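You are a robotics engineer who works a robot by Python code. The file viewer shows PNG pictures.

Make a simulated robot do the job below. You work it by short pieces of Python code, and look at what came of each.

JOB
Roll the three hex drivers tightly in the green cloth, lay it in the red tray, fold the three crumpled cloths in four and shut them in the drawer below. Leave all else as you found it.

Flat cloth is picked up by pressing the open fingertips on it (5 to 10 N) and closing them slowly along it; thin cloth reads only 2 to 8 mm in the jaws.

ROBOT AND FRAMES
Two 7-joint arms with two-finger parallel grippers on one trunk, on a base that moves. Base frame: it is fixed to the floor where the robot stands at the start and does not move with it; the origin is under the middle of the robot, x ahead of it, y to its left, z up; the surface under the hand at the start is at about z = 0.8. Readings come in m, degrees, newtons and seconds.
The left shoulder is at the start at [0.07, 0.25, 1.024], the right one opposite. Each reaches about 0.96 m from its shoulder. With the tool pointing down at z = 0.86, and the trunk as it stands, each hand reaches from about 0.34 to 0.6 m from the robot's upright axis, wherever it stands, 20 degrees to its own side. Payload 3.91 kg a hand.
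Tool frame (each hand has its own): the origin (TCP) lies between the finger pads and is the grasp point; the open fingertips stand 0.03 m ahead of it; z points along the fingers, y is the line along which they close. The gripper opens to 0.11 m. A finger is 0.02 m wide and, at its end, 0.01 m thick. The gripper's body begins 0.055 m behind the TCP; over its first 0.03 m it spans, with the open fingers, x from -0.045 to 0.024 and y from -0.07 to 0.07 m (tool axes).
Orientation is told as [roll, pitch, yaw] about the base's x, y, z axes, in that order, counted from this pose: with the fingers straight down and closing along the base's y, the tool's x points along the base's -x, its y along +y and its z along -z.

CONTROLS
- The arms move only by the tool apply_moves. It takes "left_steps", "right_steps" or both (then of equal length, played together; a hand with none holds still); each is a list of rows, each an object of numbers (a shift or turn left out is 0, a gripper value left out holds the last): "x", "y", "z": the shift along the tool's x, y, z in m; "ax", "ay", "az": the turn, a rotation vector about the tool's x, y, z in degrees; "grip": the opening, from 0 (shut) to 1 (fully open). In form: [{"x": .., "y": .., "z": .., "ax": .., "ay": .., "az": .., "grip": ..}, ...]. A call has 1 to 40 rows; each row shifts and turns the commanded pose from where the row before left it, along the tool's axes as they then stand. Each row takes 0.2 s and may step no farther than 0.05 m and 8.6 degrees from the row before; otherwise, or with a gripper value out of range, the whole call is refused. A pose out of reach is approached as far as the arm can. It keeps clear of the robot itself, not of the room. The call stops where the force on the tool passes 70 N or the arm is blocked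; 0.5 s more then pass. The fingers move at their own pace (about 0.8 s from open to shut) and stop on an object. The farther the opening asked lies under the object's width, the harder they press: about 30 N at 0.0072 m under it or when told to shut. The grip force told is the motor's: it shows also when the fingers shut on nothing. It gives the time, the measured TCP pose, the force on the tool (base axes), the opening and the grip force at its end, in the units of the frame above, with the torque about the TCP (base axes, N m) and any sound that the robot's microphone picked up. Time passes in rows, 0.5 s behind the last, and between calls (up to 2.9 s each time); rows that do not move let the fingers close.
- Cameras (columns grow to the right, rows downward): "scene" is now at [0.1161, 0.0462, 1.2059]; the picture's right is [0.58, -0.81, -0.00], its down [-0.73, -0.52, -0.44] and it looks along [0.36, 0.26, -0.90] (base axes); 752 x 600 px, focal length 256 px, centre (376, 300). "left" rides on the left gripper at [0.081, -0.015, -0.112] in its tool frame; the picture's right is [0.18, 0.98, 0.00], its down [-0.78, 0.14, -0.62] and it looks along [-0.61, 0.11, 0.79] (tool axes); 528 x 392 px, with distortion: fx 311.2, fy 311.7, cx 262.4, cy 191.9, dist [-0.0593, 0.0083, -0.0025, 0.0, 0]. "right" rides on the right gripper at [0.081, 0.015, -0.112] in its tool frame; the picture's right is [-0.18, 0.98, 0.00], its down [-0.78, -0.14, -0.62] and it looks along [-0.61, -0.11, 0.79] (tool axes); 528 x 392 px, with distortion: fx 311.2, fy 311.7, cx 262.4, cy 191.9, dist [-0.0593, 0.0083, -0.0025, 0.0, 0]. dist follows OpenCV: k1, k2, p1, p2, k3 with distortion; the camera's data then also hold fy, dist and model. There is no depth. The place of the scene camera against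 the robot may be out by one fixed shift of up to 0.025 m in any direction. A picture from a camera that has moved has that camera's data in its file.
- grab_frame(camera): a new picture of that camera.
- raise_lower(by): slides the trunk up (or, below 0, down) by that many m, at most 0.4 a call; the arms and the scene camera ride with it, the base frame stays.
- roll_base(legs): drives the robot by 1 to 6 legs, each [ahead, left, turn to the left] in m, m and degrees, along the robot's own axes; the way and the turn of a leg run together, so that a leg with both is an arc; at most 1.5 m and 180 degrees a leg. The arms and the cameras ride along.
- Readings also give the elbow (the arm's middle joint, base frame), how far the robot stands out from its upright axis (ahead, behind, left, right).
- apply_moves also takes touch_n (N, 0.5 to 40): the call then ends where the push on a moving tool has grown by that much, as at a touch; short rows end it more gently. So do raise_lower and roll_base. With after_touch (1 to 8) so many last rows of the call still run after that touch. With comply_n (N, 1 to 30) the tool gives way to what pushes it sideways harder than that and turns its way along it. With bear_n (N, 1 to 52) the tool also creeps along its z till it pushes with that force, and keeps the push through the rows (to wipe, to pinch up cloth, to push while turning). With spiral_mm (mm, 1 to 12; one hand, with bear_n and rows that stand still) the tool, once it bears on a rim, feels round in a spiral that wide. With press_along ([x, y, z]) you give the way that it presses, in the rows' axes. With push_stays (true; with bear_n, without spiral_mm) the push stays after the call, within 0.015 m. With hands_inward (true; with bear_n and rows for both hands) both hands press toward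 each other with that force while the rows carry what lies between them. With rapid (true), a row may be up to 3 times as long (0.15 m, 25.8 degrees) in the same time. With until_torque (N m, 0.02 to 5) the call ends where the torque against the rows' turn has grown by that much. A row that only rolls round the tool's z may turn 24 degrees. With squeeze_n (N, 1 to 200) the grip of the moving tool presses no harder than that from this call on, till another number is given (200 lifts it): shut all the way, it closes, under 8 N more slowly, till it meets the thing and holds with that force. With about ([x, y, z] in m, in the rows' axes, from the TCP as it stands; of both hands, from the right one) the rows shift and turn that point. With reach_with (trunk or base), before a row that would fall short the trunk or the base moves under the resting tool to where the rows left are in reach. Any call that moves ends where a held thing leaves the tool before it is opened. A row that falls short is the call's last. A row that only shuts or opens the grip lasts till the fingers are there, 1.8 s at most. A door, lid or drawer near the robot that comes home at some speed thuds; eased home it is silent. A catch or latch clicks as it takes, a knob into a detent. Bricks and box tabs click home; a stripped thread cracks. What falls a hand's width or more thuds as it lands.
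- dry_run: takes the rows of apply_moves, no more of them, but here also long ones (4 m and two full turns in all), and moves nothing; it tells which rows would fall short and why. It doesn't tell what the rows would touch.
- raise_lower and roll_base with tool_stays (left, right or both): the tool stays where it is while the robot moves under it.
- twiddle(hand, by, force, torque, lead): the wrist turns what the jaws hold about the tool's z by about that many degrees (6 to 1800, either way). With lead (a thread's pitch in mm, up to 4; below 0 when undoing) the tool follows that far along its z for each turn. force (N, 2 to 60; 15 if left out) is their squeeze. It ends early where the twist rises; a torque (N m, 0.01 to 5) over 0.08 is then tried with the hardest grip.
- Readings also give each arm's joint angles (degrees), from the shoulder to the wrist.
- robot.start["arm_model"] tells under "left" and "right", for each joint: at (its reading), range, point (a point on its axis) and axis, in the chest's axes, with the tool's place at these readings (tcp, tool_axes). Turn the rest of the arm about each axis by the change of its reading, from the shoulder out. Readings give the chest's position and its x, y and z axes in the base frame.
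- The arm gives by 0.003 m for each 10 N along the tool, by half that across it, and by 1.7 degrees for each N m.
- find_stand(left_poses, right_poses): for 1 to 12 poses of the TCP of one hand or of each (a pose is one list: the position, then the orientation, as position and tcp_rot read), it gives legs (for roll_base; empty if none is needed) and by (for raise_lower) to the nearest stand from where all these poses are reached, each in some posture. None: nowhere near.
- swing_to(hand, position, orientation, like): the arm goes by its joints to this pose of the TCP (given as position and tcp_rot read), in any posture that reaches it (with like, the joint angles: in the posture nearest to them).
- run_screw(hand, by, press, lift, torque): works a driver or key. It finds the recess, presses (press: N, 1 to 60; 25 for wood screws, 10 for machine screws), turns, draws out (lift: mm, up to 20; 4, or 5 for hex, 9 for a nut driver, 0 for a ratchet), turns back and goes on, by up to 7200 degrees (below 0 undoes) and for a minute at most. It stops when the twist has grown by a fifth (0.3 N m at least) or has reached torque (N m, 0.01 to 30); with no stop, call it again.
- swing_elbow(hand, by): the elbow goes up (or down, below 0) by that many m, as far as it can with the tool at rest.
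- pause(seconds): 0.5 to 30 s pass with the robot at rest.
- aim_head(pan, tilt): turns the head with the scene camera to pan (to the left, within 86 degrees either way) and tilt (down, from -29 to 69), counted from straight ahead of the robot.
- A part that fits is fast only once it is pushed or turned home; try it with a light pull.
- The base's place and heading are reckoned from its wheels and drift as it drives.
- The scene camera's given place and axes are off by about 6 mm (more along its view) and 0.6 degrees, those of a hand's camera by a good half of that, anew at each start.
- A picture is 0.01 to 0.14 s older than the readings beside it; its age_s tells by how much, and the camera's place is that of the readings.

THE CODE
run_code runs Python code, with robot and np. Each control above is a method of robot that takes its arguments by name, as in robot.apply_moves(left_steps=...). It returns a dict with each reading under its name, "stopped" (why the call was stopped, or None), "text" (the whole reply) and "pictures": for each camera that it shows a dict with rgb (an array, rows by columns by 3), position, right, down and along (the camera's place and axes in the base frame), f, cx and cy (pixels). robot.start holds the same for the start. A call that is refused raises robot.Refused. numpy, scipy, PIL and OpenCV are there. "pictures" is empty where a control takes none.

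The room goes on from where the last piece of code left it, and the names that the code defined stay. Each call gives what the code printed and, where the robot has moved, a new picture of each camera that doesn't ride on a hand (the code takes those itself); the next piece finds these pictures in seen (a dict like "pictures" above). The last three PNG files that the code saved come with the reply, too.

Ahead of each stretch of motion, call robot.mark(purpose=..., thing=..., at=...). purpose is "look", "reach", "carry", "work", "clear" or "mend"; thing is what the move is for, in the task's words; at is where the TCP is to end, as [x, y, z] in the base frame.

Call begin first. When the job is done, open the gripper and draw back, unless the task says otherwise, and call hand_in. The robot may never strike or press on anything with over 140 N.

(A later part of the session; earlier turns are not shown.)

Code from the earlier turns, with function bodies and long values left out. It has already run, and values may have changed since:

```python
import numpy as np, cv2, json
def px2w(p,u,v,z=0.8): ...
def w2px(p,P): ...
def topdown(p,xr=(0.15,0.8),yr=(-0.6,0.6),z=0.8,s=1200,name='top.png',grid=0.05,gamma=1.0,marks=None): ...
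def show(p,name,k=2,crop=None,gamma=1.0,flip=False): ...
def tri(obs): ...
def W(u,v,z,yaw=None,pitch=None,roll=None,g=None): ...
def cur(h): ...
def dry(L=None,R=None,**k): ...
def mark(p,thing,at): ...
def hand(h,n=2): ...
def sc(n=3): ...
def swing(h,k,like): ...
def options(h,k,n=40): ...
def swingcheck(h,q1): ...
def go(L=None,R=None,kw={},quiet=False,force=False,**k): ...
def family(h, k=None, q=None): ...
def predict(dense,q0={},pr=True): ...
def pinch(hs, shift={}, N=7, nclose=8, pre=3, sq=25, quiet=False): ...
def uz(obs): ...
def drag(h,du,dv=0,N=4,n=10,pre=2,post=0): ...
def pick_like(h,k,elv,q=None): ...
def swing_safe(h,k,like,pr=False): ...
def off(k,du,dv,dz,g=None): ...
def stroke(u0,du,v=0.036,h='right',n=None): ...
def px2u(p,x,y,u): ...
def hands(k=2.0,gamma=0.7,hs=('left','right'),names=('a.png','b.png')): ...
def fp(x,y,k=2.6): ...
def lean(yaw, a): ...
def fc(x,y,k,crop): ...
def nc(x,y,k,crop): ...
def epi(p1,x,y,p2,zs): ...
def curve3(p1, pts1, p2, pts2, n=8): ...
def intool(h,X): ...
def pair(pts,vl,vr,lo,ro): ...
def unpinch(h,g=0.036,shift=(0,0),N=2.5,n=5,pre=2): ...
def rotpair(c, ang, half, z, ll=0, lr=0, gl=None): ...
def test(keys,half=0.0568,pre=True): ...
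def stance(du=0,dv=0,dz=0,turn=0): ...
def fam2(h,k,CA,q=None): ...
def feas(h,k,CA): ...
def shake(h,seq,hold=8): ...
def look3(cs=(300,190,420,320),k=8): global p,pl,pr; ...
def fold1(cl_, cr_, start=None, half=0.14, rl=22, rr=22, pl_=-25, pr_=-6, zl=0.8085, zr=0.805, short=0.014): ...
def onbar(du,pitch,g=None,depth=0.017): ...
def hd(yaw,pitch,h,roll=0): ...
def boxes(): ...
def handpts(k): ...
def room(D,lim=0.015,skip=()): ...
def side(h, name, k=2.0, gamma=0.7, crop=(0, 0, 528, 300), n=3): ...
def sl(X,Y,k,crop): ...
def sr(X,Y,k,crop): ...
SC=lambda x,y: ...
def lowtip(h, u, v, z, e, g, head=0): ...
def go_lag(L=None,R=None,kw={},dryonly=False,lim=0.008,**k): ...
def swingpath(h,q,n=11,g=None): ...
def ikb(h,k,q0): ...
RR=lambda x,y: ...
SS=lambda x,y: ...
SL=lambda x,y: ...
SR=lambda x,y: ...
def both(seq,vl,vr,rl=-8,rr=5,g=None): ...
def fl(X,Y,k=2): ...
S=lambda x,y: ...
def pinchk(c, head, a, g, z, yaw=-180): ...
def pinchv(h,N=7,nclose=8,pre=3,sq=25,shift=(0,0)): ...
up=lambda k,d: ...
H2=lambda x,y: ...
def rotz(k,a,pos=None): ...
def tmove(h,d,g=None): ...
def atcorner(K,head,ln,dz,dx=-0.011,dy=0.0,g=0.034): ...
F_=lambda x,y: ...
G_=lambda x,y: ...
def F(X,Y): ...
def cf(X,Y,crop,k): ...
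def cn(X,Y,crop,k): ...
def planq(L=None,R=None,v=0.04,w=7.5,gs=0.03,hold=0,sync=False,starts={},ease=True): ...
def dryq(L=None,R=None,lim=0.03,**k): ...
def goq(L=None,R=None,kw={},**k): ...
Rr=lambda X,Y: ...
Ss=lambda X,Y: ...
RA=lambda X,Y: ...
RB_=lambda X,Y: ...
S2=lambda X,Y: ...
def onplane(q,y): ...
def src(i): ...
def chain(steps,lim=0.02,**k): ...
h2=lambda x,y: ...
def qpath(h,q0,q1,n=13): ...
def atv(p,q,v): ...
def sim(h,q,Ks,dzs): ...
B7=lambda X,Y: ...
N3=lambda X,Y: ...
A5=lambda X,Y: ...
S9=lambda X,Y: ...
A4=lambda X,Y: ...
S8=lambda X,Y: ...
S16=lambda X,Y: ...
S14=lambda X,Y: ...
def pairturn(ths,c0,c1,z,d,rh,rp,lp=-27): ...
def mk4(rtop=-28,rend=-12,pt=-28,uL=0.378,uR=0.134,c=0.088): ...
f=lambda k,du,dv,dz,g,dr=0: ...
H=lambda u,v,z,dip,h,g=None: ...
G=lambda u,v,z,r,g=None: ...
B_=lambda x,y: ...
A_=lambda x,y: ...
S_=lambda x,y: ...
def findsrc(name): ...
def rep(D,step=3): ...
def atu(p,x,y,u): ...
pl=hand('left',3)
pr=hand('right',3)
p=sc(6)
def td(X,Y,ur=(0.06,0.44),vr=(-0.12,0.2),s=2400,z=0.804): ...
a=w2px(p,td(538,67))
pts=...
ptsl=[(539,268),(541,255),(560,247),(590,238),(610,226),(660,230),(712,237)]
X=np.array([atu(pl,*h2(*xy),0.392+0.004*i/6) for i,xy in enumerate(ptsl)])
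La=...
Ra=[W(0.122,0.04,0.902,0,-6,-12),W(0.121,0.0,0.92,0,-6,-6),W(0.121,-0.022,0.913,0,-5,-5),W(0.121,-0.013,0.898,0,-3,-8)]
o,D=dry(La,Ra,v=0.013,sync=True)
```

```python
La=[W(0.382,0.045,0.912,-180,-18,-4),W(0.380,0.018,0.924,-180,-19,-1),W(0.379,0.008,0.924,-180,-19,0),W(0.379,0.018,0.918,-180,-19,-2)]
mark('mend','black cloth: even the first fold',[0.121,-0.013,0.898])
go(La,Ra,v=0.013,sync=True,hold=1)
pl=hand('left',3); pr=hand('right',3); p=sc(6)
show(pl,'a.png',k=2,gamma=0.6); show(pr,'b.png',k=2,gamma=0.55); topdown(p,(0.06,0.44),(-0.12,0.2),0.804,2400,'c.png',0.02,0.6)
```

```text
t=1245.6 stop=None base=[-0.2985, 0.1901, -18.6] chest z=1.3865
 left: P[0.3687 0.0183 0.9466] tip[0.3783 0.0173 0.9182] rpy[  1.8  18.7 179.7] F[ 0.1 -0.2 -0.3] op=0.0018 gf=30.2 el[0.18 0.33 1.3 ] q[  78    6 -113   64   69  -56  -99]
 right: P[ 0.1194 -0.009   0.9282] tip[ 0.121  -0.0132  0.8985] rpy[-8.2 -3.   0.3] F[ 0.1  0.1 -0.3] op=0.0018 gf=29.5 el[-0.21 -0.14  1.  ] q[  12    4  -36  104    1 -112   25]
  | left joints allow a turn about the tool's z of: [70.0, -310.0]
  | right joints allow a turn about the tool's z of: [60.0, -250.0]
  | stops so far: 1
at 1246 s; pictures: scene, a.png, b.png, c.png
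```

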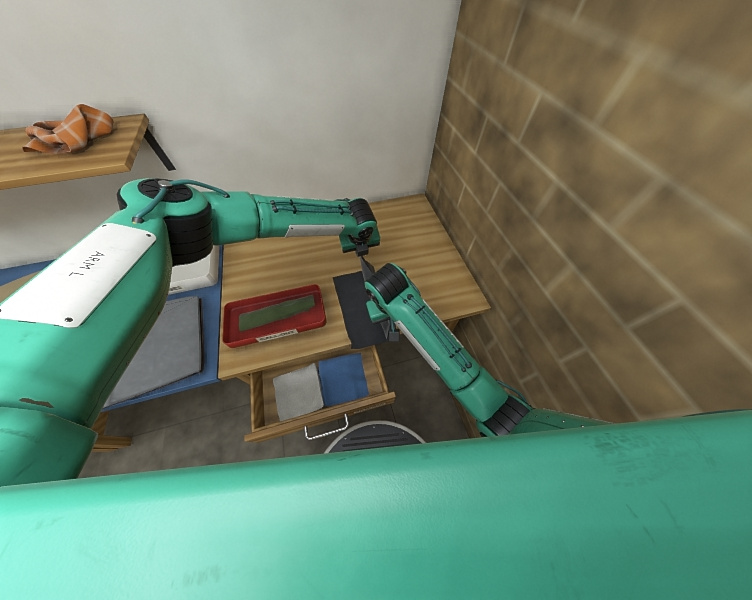

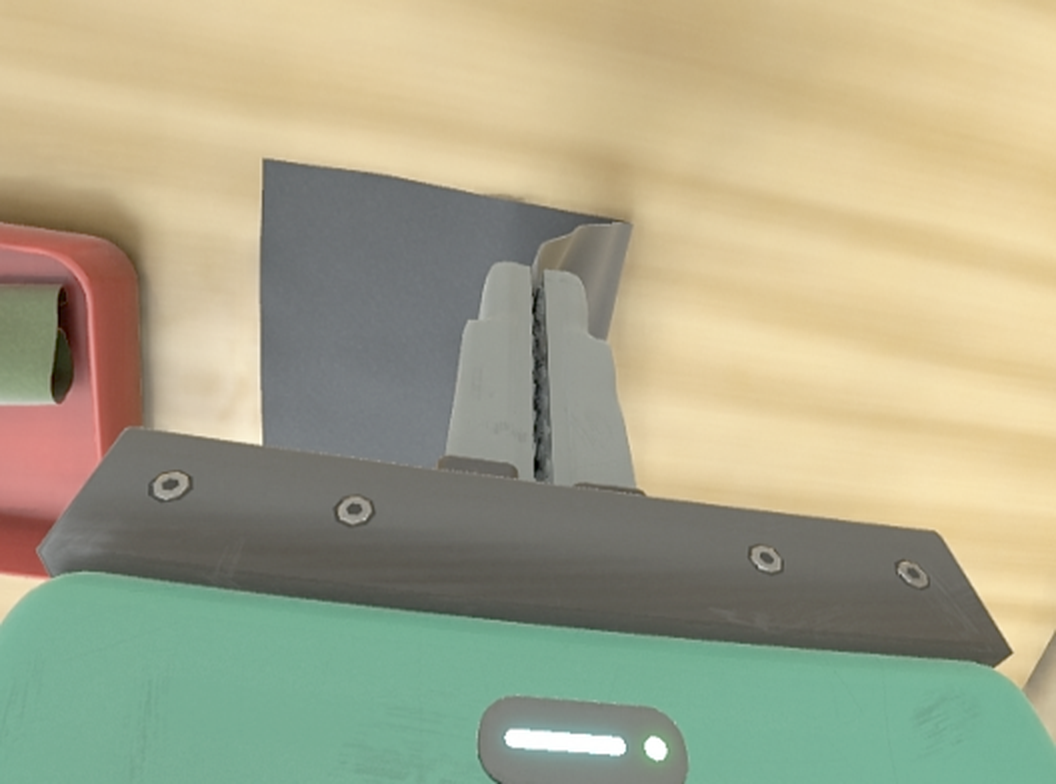

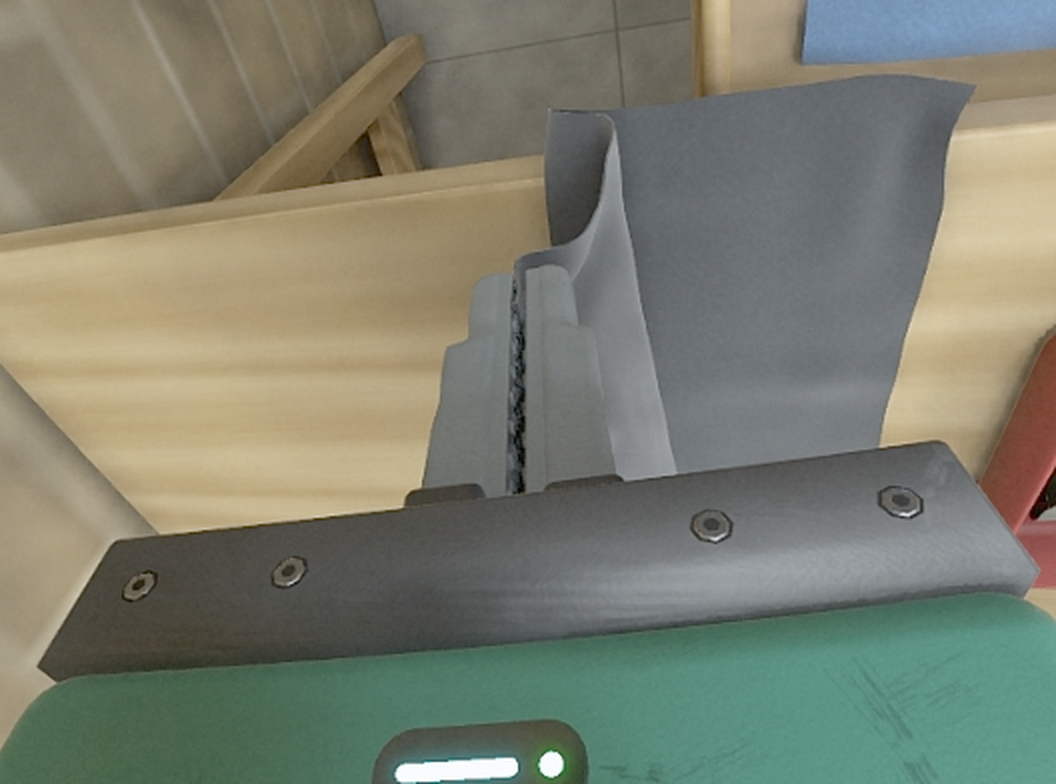

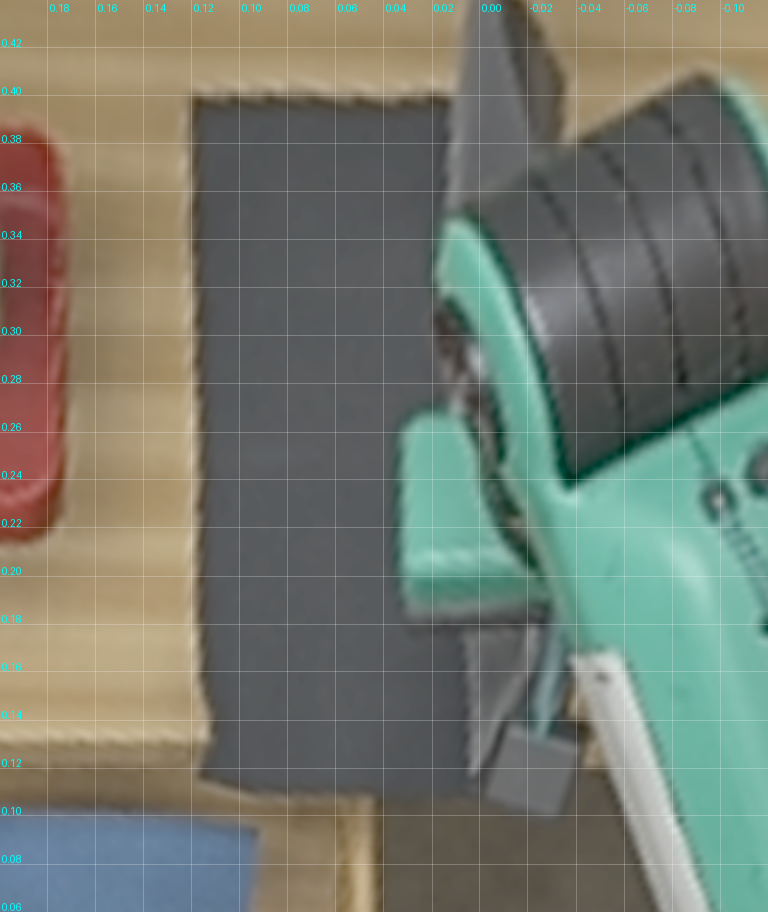

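```python
a=w2px(p,td(565,80)); print('far tube',tri([(pl,*h2(631,223)),(p,*a)]))
print('left corner',px2w(pl,*h2(263,158),0.803).round(4))
print('right: corner',px2w(pr,*h2(976,85),0.793).round(4),'edge',px2w(pr,*h2(938,220),0.803).round(4),'tube',px2w(pr,*h2(548,110),0.803).round(4),px2w(pr,*h2(550,245),0.806).round(4),'belly',px2w(pr,*h2(612,122),0.812).round(4),px2w(pr,*h2(676,470),0.84).round(4))
pts=[(515,268),(519,259),(550,247),(575,237),(595,213),(603,170),(612,130),(605,114),(580,111),(548,110)]
for u0,u1 in [(0.113,0.103),(0.113,0.107)]:
    X=np.array([atu(pr,*h2(*xy),u0+(u1-u0)*i/(len(pts)-1)) for i,xy in enumerate(pts)])
    print(X[:,1:].round(3).tolist(), np.linalg.norm(np.diff(X,axis=0),axis=1).sum().round(4))
show(pr,'b.png',k=5,gamma=0.5,crop=(220,25,500,200))
```

```text
far tube (array([ 0.39548162, -0.03275548,  0.81848631]), [array([-0.5, -0. ]), array([ 0.1, -0.1])])
left corner [0.3982 0.1196 0.803 ]
right: corner [0.1159 0.1335 0.793 ] edge [0.1613 0.1275 0.803 ] tube [ 0.1029 -0.0135  0.803 ] [ 0.1553 -0.0207  0.806 ] belly [0.107  0.0093 0.812 ] [0.258  0.0259 0.84  ]
[[-0.014, 0.893], [-0.013, 0.891], [-0.005, 0.888], [0.001, 0.886], [0.006, 0.876], [0.008, 0.851], [0.01, 0.822], [0.007, 0.808], [-0.002, 0.805], [-0.014, 0.803]] 0.1194
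[[-0.014, 0.893], [-0.014, 0.89], [-0.006, 0.887], [0.001, 0.884], [0.006, 0.872], [0.007, 0.845], [0.009, 0.814], [0.006, 0.799], [-0.003, 0.794], [-0.016, 0.79]] 0.1293
at 1246 s; pictures: b.png
```

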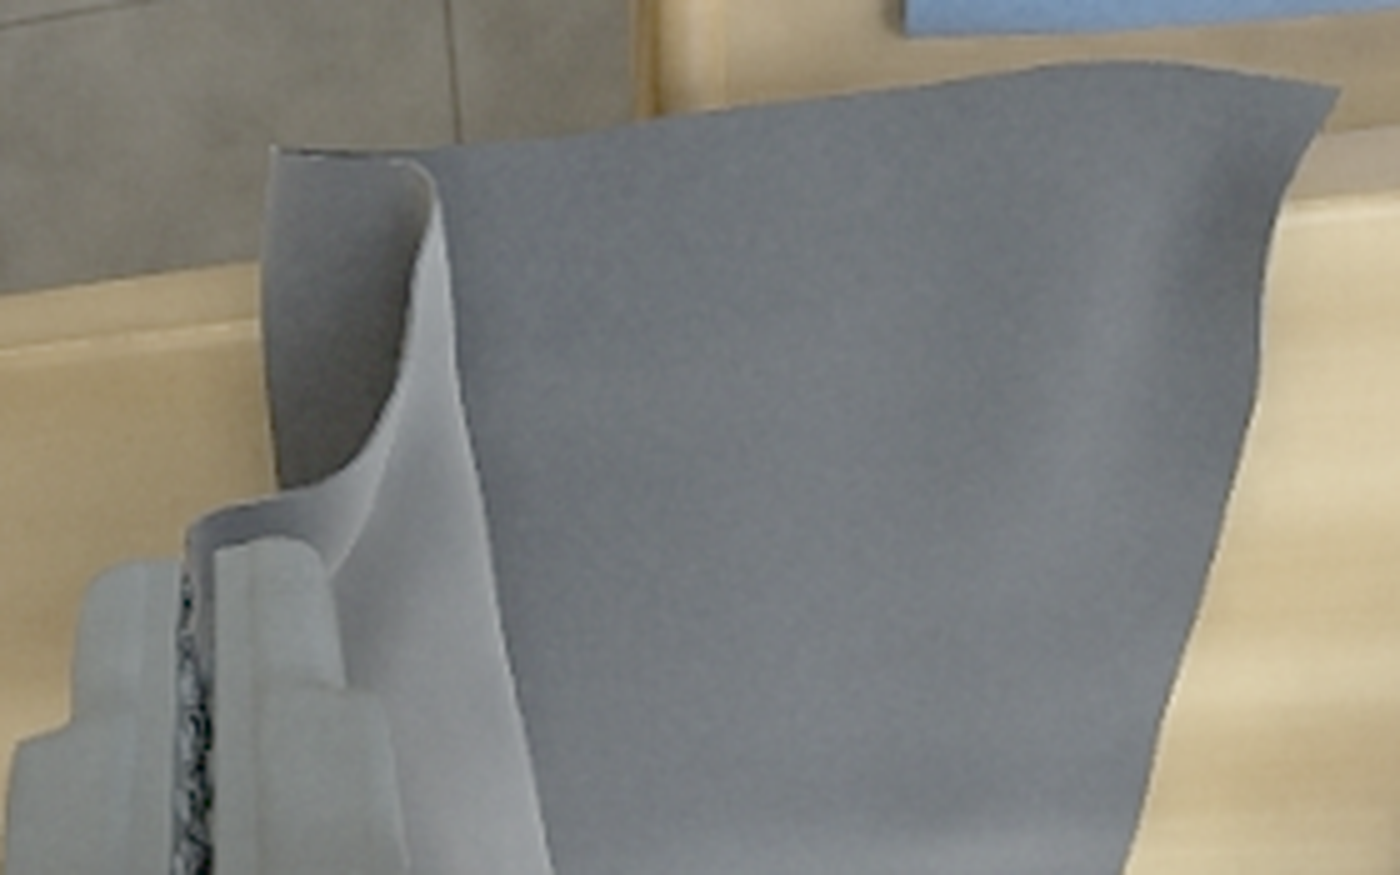

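```python
La=[W(0.382,0.054,0.899,-180,-18,-5),W(0.384,0.075,0.867,-180,-17,-8),W(0.386,0.092,0.835,-180,-17,-9)]
Ra=[W(0.122,0.022,0.884,0,-2,-13),W(0.123,0.055,0.858,0,-1,-18),W(0.124,0.082,0.83,0,0,-22)]
o,D=dry(La,Ra,v=0.012,sync=True); room(D,0.02); print(np.linalg.norm(D['left'][:,:3]-D['right'][:,:3],axis=1).round(3))
mark('work','black cloth: first fold',[0.386,0.101,0.812])
go(La,Ra,v=0.012,sync=True,hold=1)
pl=hand('left',3); pr=hand('right',3); p=sc(6)
show(pl,'a.png',k=2,gamma=0.6); show(pr,'b.png',k=2,gamma=0.55); topdown(p,(0.06,0.44),(-0.12,0.2),0.804,2400,'c.png',0.02,0.6)
```

```text
13 rows: every row is in reach
 model left err 0.0002 elbow v 0.33 0.39 zmin 1.25 j6 56 end [0.17 0.39 1.25] [  71.   15. -114.   62.   69.  -42. -107.]
 model right err 0.0001 elbow v -0.15 -0.07 zmin 1.0 j6 113 end [-0.17 -0.07  1.01] [  16.   -8.  -48.   79.  -12. -110.   35.]
  shelf distance 0.356
  left {}
  right {}
  hands apart 0.101 0
[0.26  0.26  0.261 0.262 0.262 0.262 0.262 0.262 0.262 0.262 0.262 0.262
 0.262 0.262]
t=1249.0 stop=None base=[-0.2985, 0.1901, -18.6] chest z=1.3873
 left: P[0.3777 0.0976 0.8629] tip[0.3864 0.0927 0.8346] rpy[   9.5   16.9 -179.6] F[ 0.7 -0.5 -0.4] op=0.0018 gf=30.4 el[0.17 0.4  1.25] q[  70   15 -113   63   68  -42 -106]
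 right: P[0.1245 0.0936 0.8583] tip[0.1245 0.0824 0.8305] rpy[-21.9   0.    0.1] F[ 0.5  0.1 -0.1] op=0.0018 gf=30.0 el[-0.17 -0.06  1.01] q[  16   -8  -48   80  -12 -110   34]
  | left joints allow a turn about the tool's z of: [70.0, -320.0]
  | right joints allow a turn about the tool's z of: [0.0, -250.0]
  | stops so far: 1
at 1249 s; pictures: scene, a.png, b.png, c.png
```

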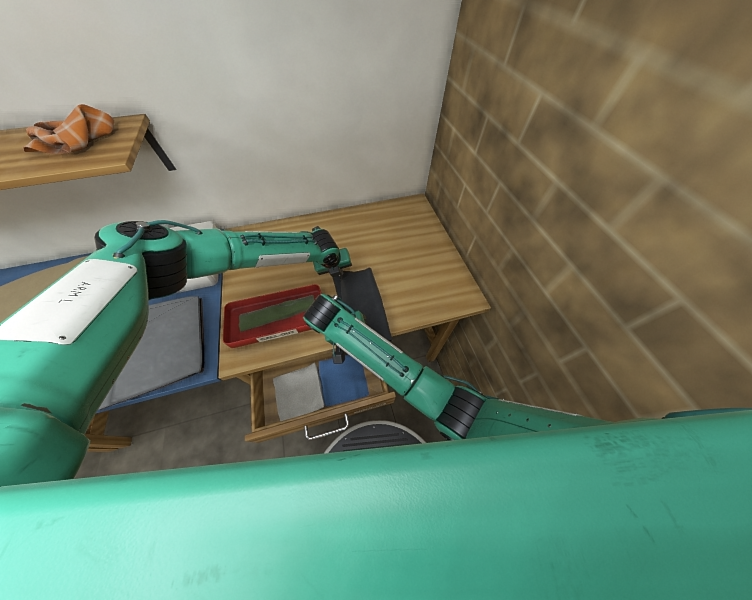

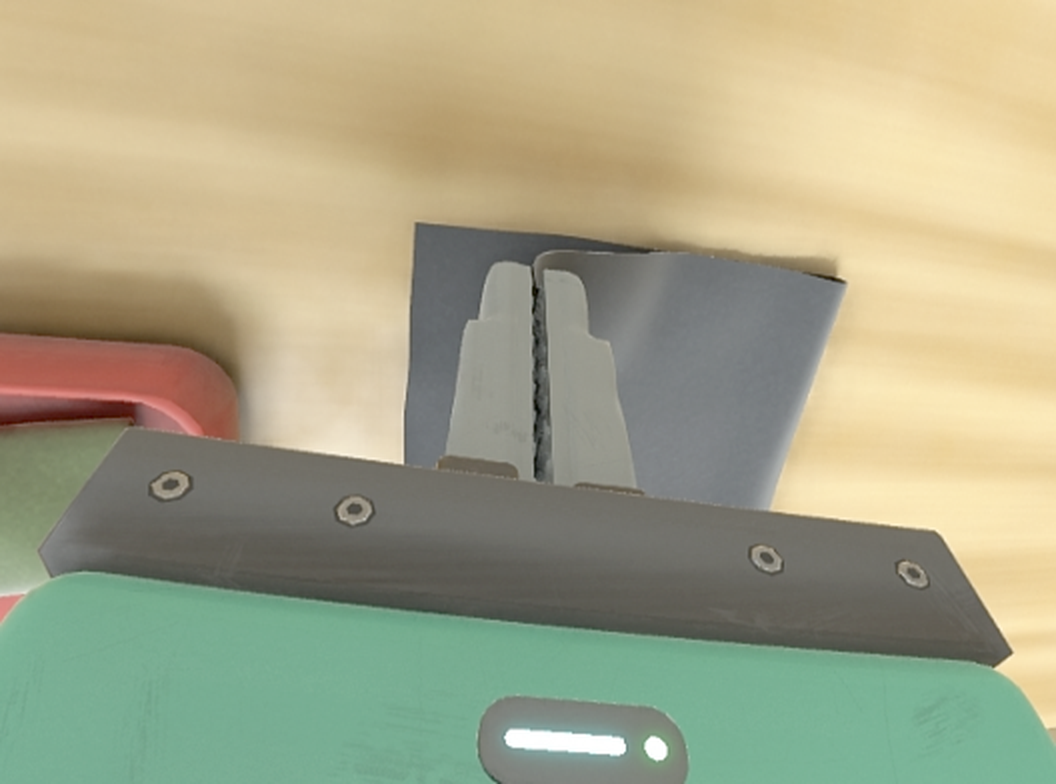

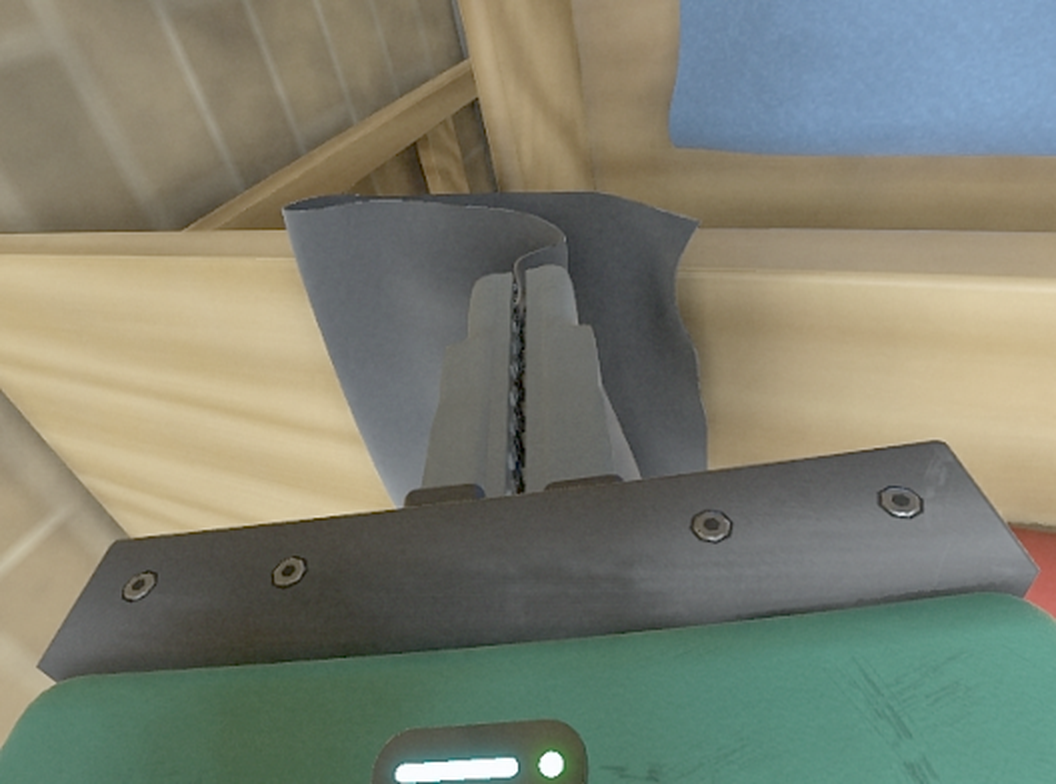

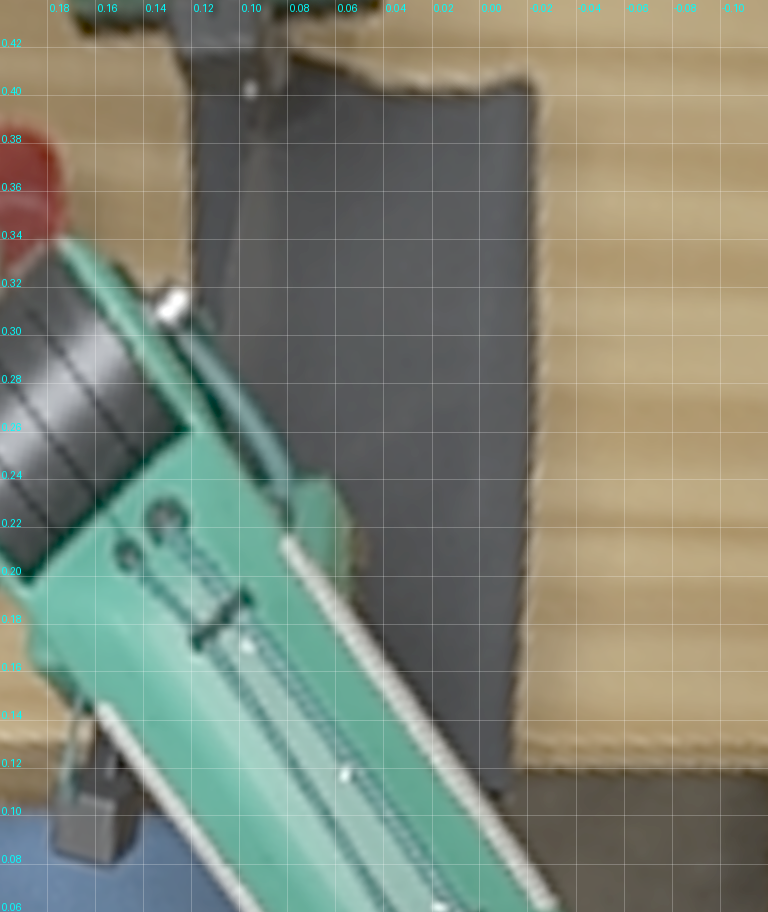

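```python
a=w2px(p,td(537,82)); print('far tube',tri([(pl,*h2(846,282)),(p,*a)]))
print('left corner',px2w(pl,*h2(415,223),0.803).round(4),px2w(pl,*h2(405,460),0.803).round(4))
print('right: corner',px2w(pr,*h2(699,222),0.793).round(4),'edge',px2w(pr,*h2(707,440),0.803).round(4),px2w(pr,*h2(677,290),0.803).round(4),'tube',px2w(pr,*h2(283,209),0.803).round(4),px2w(pr,*h2(393,500),0.808).round(4))
pts=[(517,275),(517,264),(530,253),(556,246),(566,238),(555,222),(520,211),(460,205),(380,200),(330,206),(283,209)]
for u0,u1 in [(0.114,0.103),(0.113,0.107)]:
    X=np.array([atu(pr,*h2(*xy),u0+(u1-u0)*min(1,i/7)) for i,xy in enumerate(pts)])
    print(X[:,1:].round(3).tolist(), np.linalg.norm(np.diff(X,axis=0),axis=1).sum().round(4))
show(pr,'b.png',k=5,gamma=0.5,crop=(130,80,380,260))
show(pl,'a.png',k=5,gamma=0.5,crop=(190,90,440,260))
```

```text
far tube (array([ 0.39607475, -0.02079673,  0.81560148]), [array([ 1.3, -0.4]), array([-0.1,  0.2])])
left corner [0.398  0.1208 0.803 ] [0.3201 0.1189 0.803 ]
right: corner [0.1191 0.1218 0.793 ] edge [0.1922 0.1255 0.803 ] [0.135  0.1172 0.803 ] tube [ 0.1087 -0.0161  0.803 ] [ 0.255  -0.0211  0.808 ]
[[0.084, 0.834], [0.083, 0.831], [0.086, 0.828], [0.093, 0.827], [0.096, 0.826], [0.091, 0.82], [0.08, 0.817], [0.062, 0.816], [0.033, 0.811], [0.016, 0.815], [-0.002, 0.816]] 0.1195
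[[0.085, 0.835], [0.084, 0.831], [0.086, 0.827], [0.092, 0.825], [0.094, 0.822], [0.089, 0.815], [0.077, 0.81], [0.057, 0.807], [0.025, 0.802], [0.007, 0.806], [-0.012, 0.807]] 0.1309
at 1249 s; pictures: b.png, a.png
```

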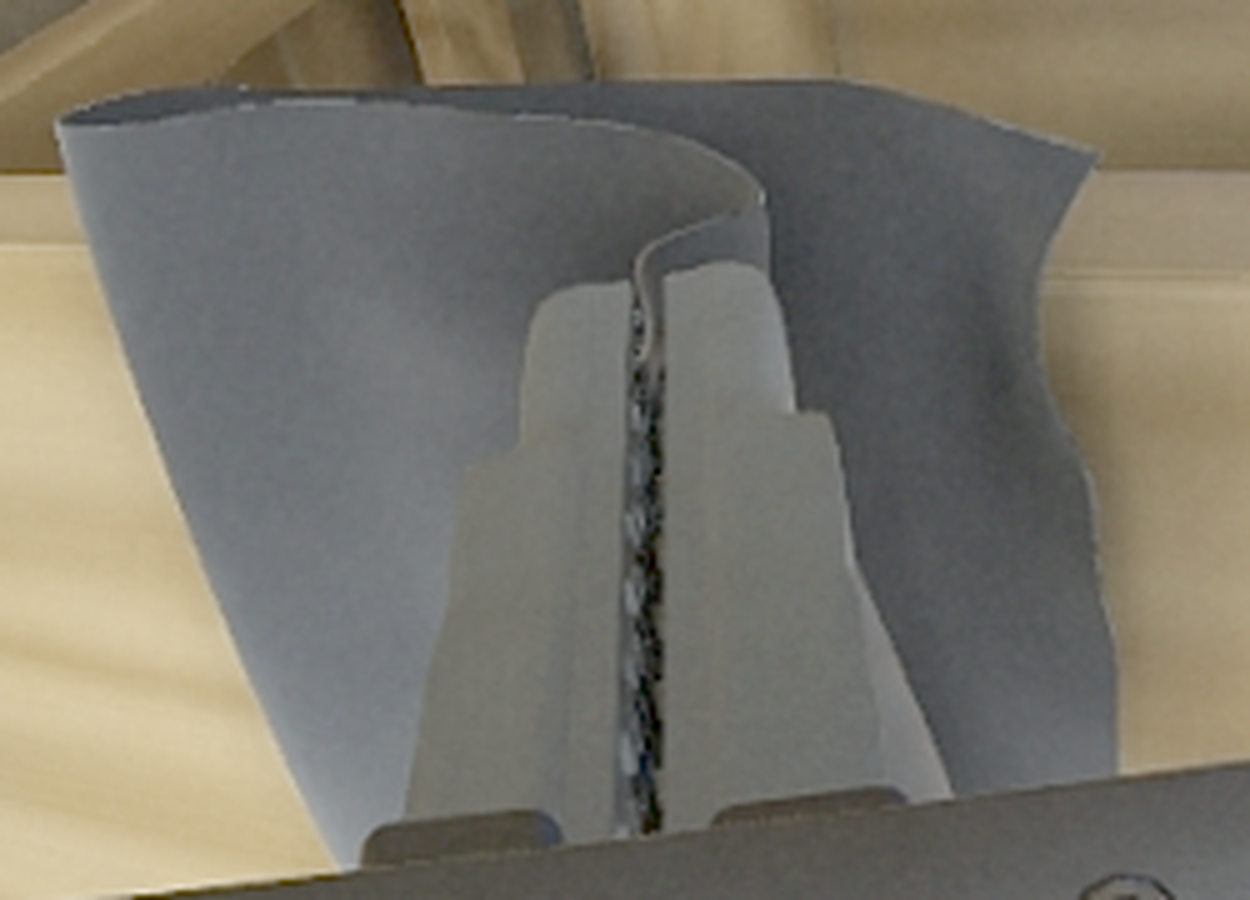

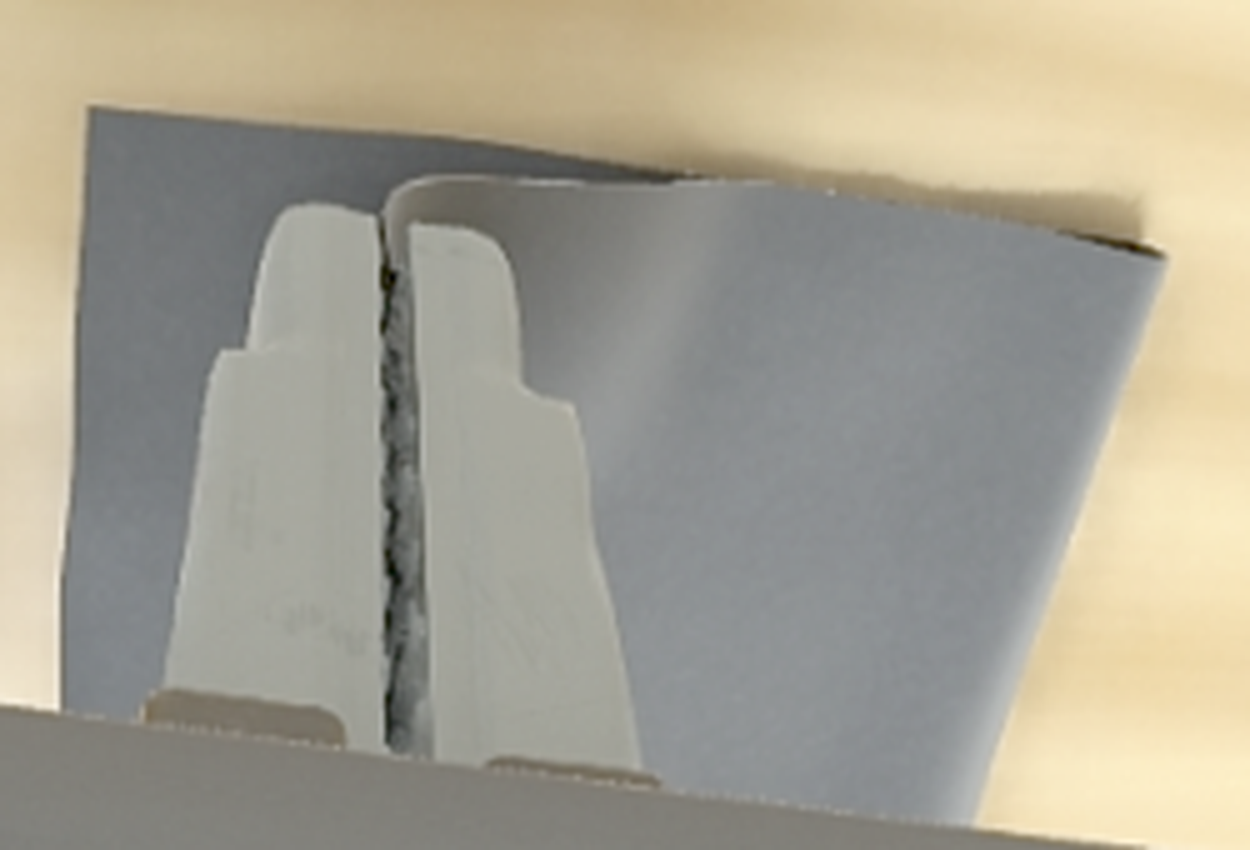

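```python
La=[W(0.387,0.096,0.827,-180,-17,-10),W(0.387,0.101,0.812,-180,-17,-10)]
Ra=[W(0.124,0.100,0.824,0,0,-26),W(0.124,0.109,0.810,0,0,-28)]
o,D=dry(La,Ra,v=0.008,sync=True); room(D,0.02)
mark('work','black cloth: first fold',[0.387,0.101,0.812])
go(La,Ra,v=0.008,sync=True,hold=1)
pl=hand('left',3); pr=hand('right',3); p=sc(6)
show(pr,'b.png',k=4,gamma=0.5,crop=(110,80,380,260))
show(pl,'a.png',k=4,gamma=0.5,crop=(190,90,470,260)); topdown(p,(0.06,0.44),(-0.12,0.2),0.804,2400,'c.png',0.02,0.6)
```

```text
7 rows: every row is in reach
 model left err 0.0001 elbow v 0.39 0.4 zmin 1.23 j6 41 end [0.16 0.39 1.23] [  68.   15. -113.   59.   69.  -39. -110.]
 model right err 0.0002 elbow v -0.06 -0.03 zmin 1.01 j6 110 end [-0.15 -0.03  1.02] [  18.  -13.  -51.   69.  -16. -108.   38.]
  shelf distance 0.355
  left {'body/roll': (0.0116, 7), 'fingers/bench': (0.0066, 7)}
  right {'fingers/bench': (0.0048, 7)}
  hands apart 0.102 0
t=1252.2 stop=None base=[-0.2985, 0.1901, -18.6] chest z=1.3863
 left: P[0.3786 0.1063 0.8394] tip[0.3874 0.1012 0.8112] rpy[   9.7   17.3 -179.9] F[ 0.5 -0.6  0.1] op=0.0018 gf=30.2 el[0.16 0.4  1.23] q[  68   15 -113   60   67  -39 -108]
 right: P[0.1241 0.1224 0.8358] tip[0.1241 0.1083 0.8093] rpy[-27.9   0.   -0.1] F[ 0.3  0.3 -0.2] op=0.0018 gf=29.7 el[ 0.02 -0.12  1.15] q[  54   -5 -106   70   52  -96   77]
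  | left joints allow a turn about the tool's z of: [60.0, -310.0]
  | right joints allow a turn about the tool's z of: [120.0, -250.0]
  | stops so far: 1
at 1252 s; pictures: scene, b.png, a.png, c.png
```

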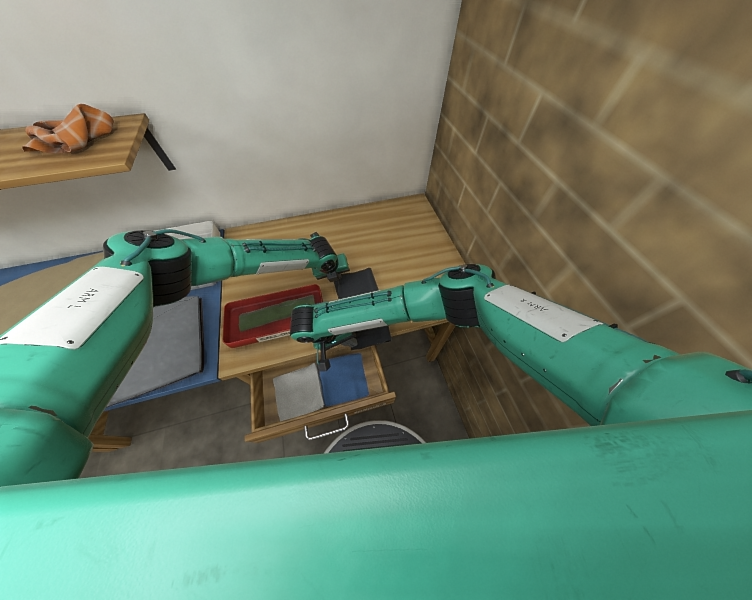

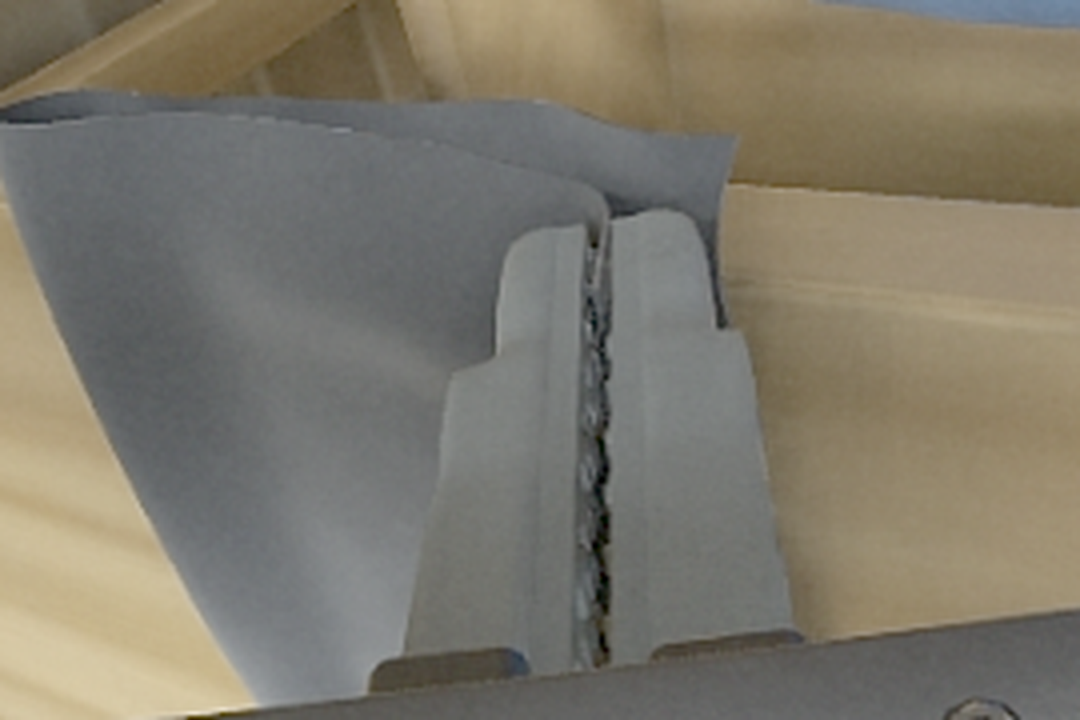

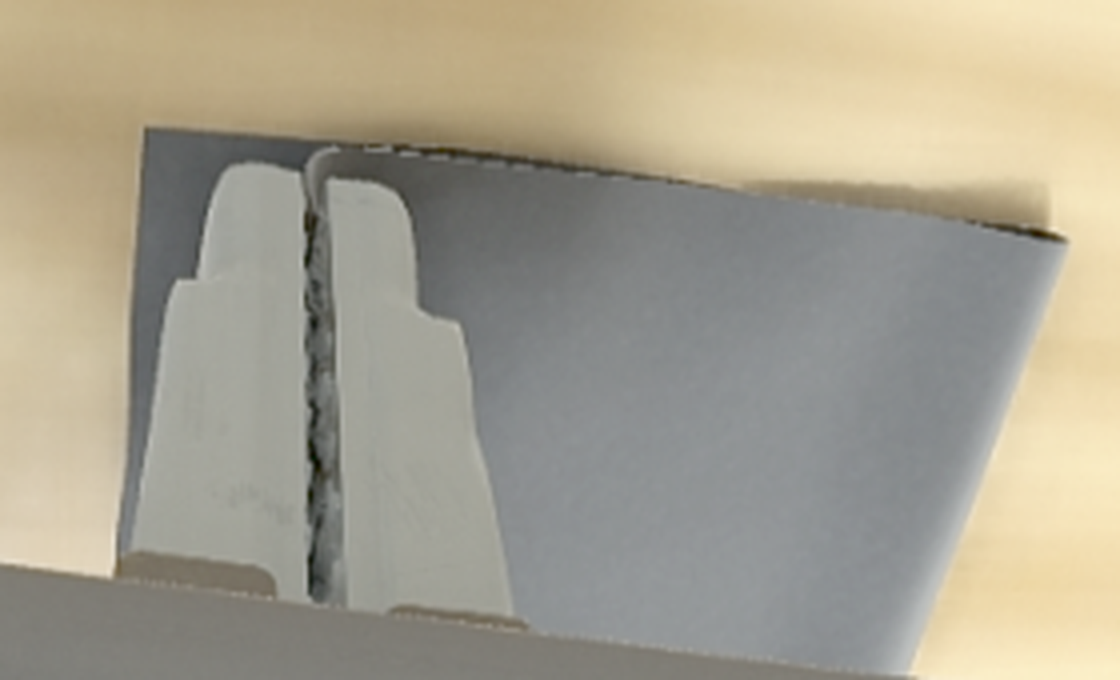

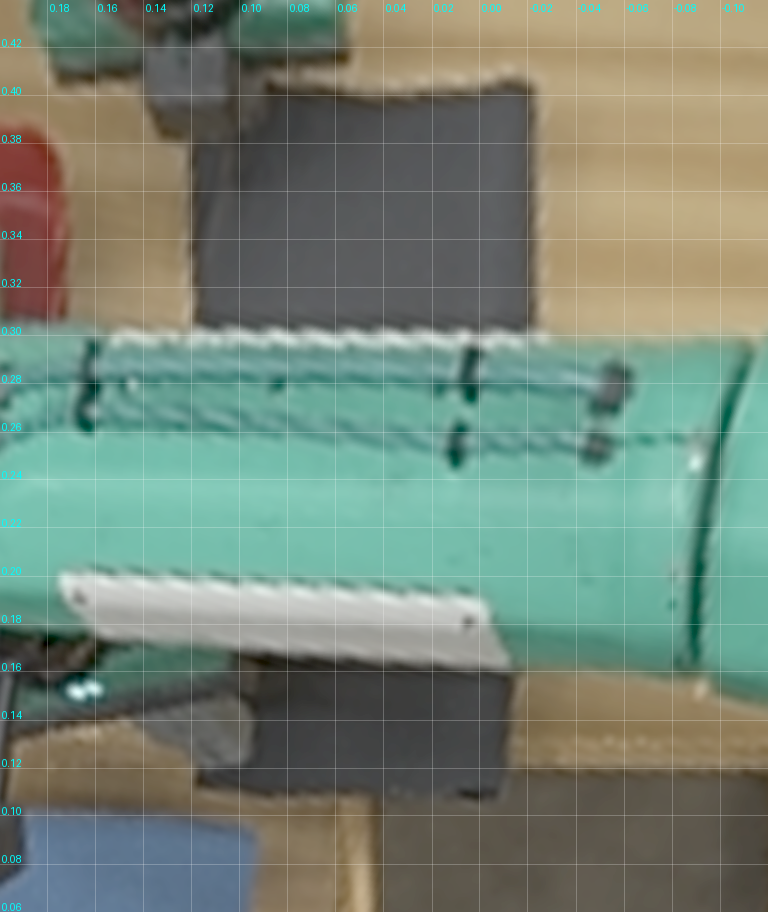

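```python
kl=cur('left'); kr=cur('right')
L2=[f(kl,0,0.001,0,0.012),f(kl,-0.001,0.008,0.001,0.02,2),f(kl,-0.001,0.02,0.005,0.022,5),f(kl,-0.004,0.022,0.048,0.03,7)]
R2=[f(kr,-0.002,0.001,0,0.012),f(kr,-0.003,0.008,0.002,0.02,2),f(kr,-0.004,0.023,0.005,0.022,4),f(kr,-0.016,0.026,0.042,0.03,8)]
o,D=dry(L2,R2,v=0.012,gs=0.006,sync=True); room(D,0.025)
mark('clear','black cloth',L2[-1][:3])
go(L2,R2,v=0.012,gs=0.006,sync=True)
pl=hand('left',3); pr=hand('right',3); p=sc(6)
show(pl,'a.png',k=2,gamma=0.6); show(pr,'b.png',k=2,gamma=0.55); topdown(p,(0.06,0.44),(-0.12,0.2),0.804,2400,'c.png',0.02,0.6)
```

```text
10 rows: every row is in reach
 model left err 0.0002 elbow v 0.39 0.41 zmin 1.23 j6 49 end [0.17 0.41 1.27] [  74.   17. -115.   68.   66.  -49. -102.]
 model right err 0.0002 elbow v -0.14 -0.11 zmin 1.15 j6 96 end [ 0.03 -0.14  1.16] [  56.   -2. -102.   80.   53.  -96.   80.]
  shelf distance 0.345
  left {'body/roll': (0.0096, 4), 'fingers/bench': (0.0047, 3)}
  right {'fingers/bench': (0.0011, 3)}
  hands apart 0.111 0
t=1254.8 stop=None base=[-0.2985, 0.1901, -18.6] chest z=1.3866
 left: P[0.3741 0.1244 0.8886] tip[0.3829 0.1229 0.86  ] rpy[  2.8  17.1 179.9] F[ 0.2 -0.2 -0.2] op=0.0303 gf=0.1 el[0.17 0.41 1.28] q[  75   17 -116   69   66  -49 -102]
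 right: P[0.1075 0.1451 0.8793] tip[0.1076 0.1347 0.8512] rpy[-20.3  -0.2  -0.2] F[ 0.7  0.5 -0.5] op=0.0297 gf=0.0 el[ 0.03 -0.14  1.16] q[  56   -2 -102   81   53  -96   81]
  | left joints allow a turn about the tool's z of: [70.0, -310.0]
  | right joints allow a turn about the tool's z of: [120.0, -260.0]
  | stops so far: 1
at 1255 s; pictures: scene, a.png, b.png, c.png
```

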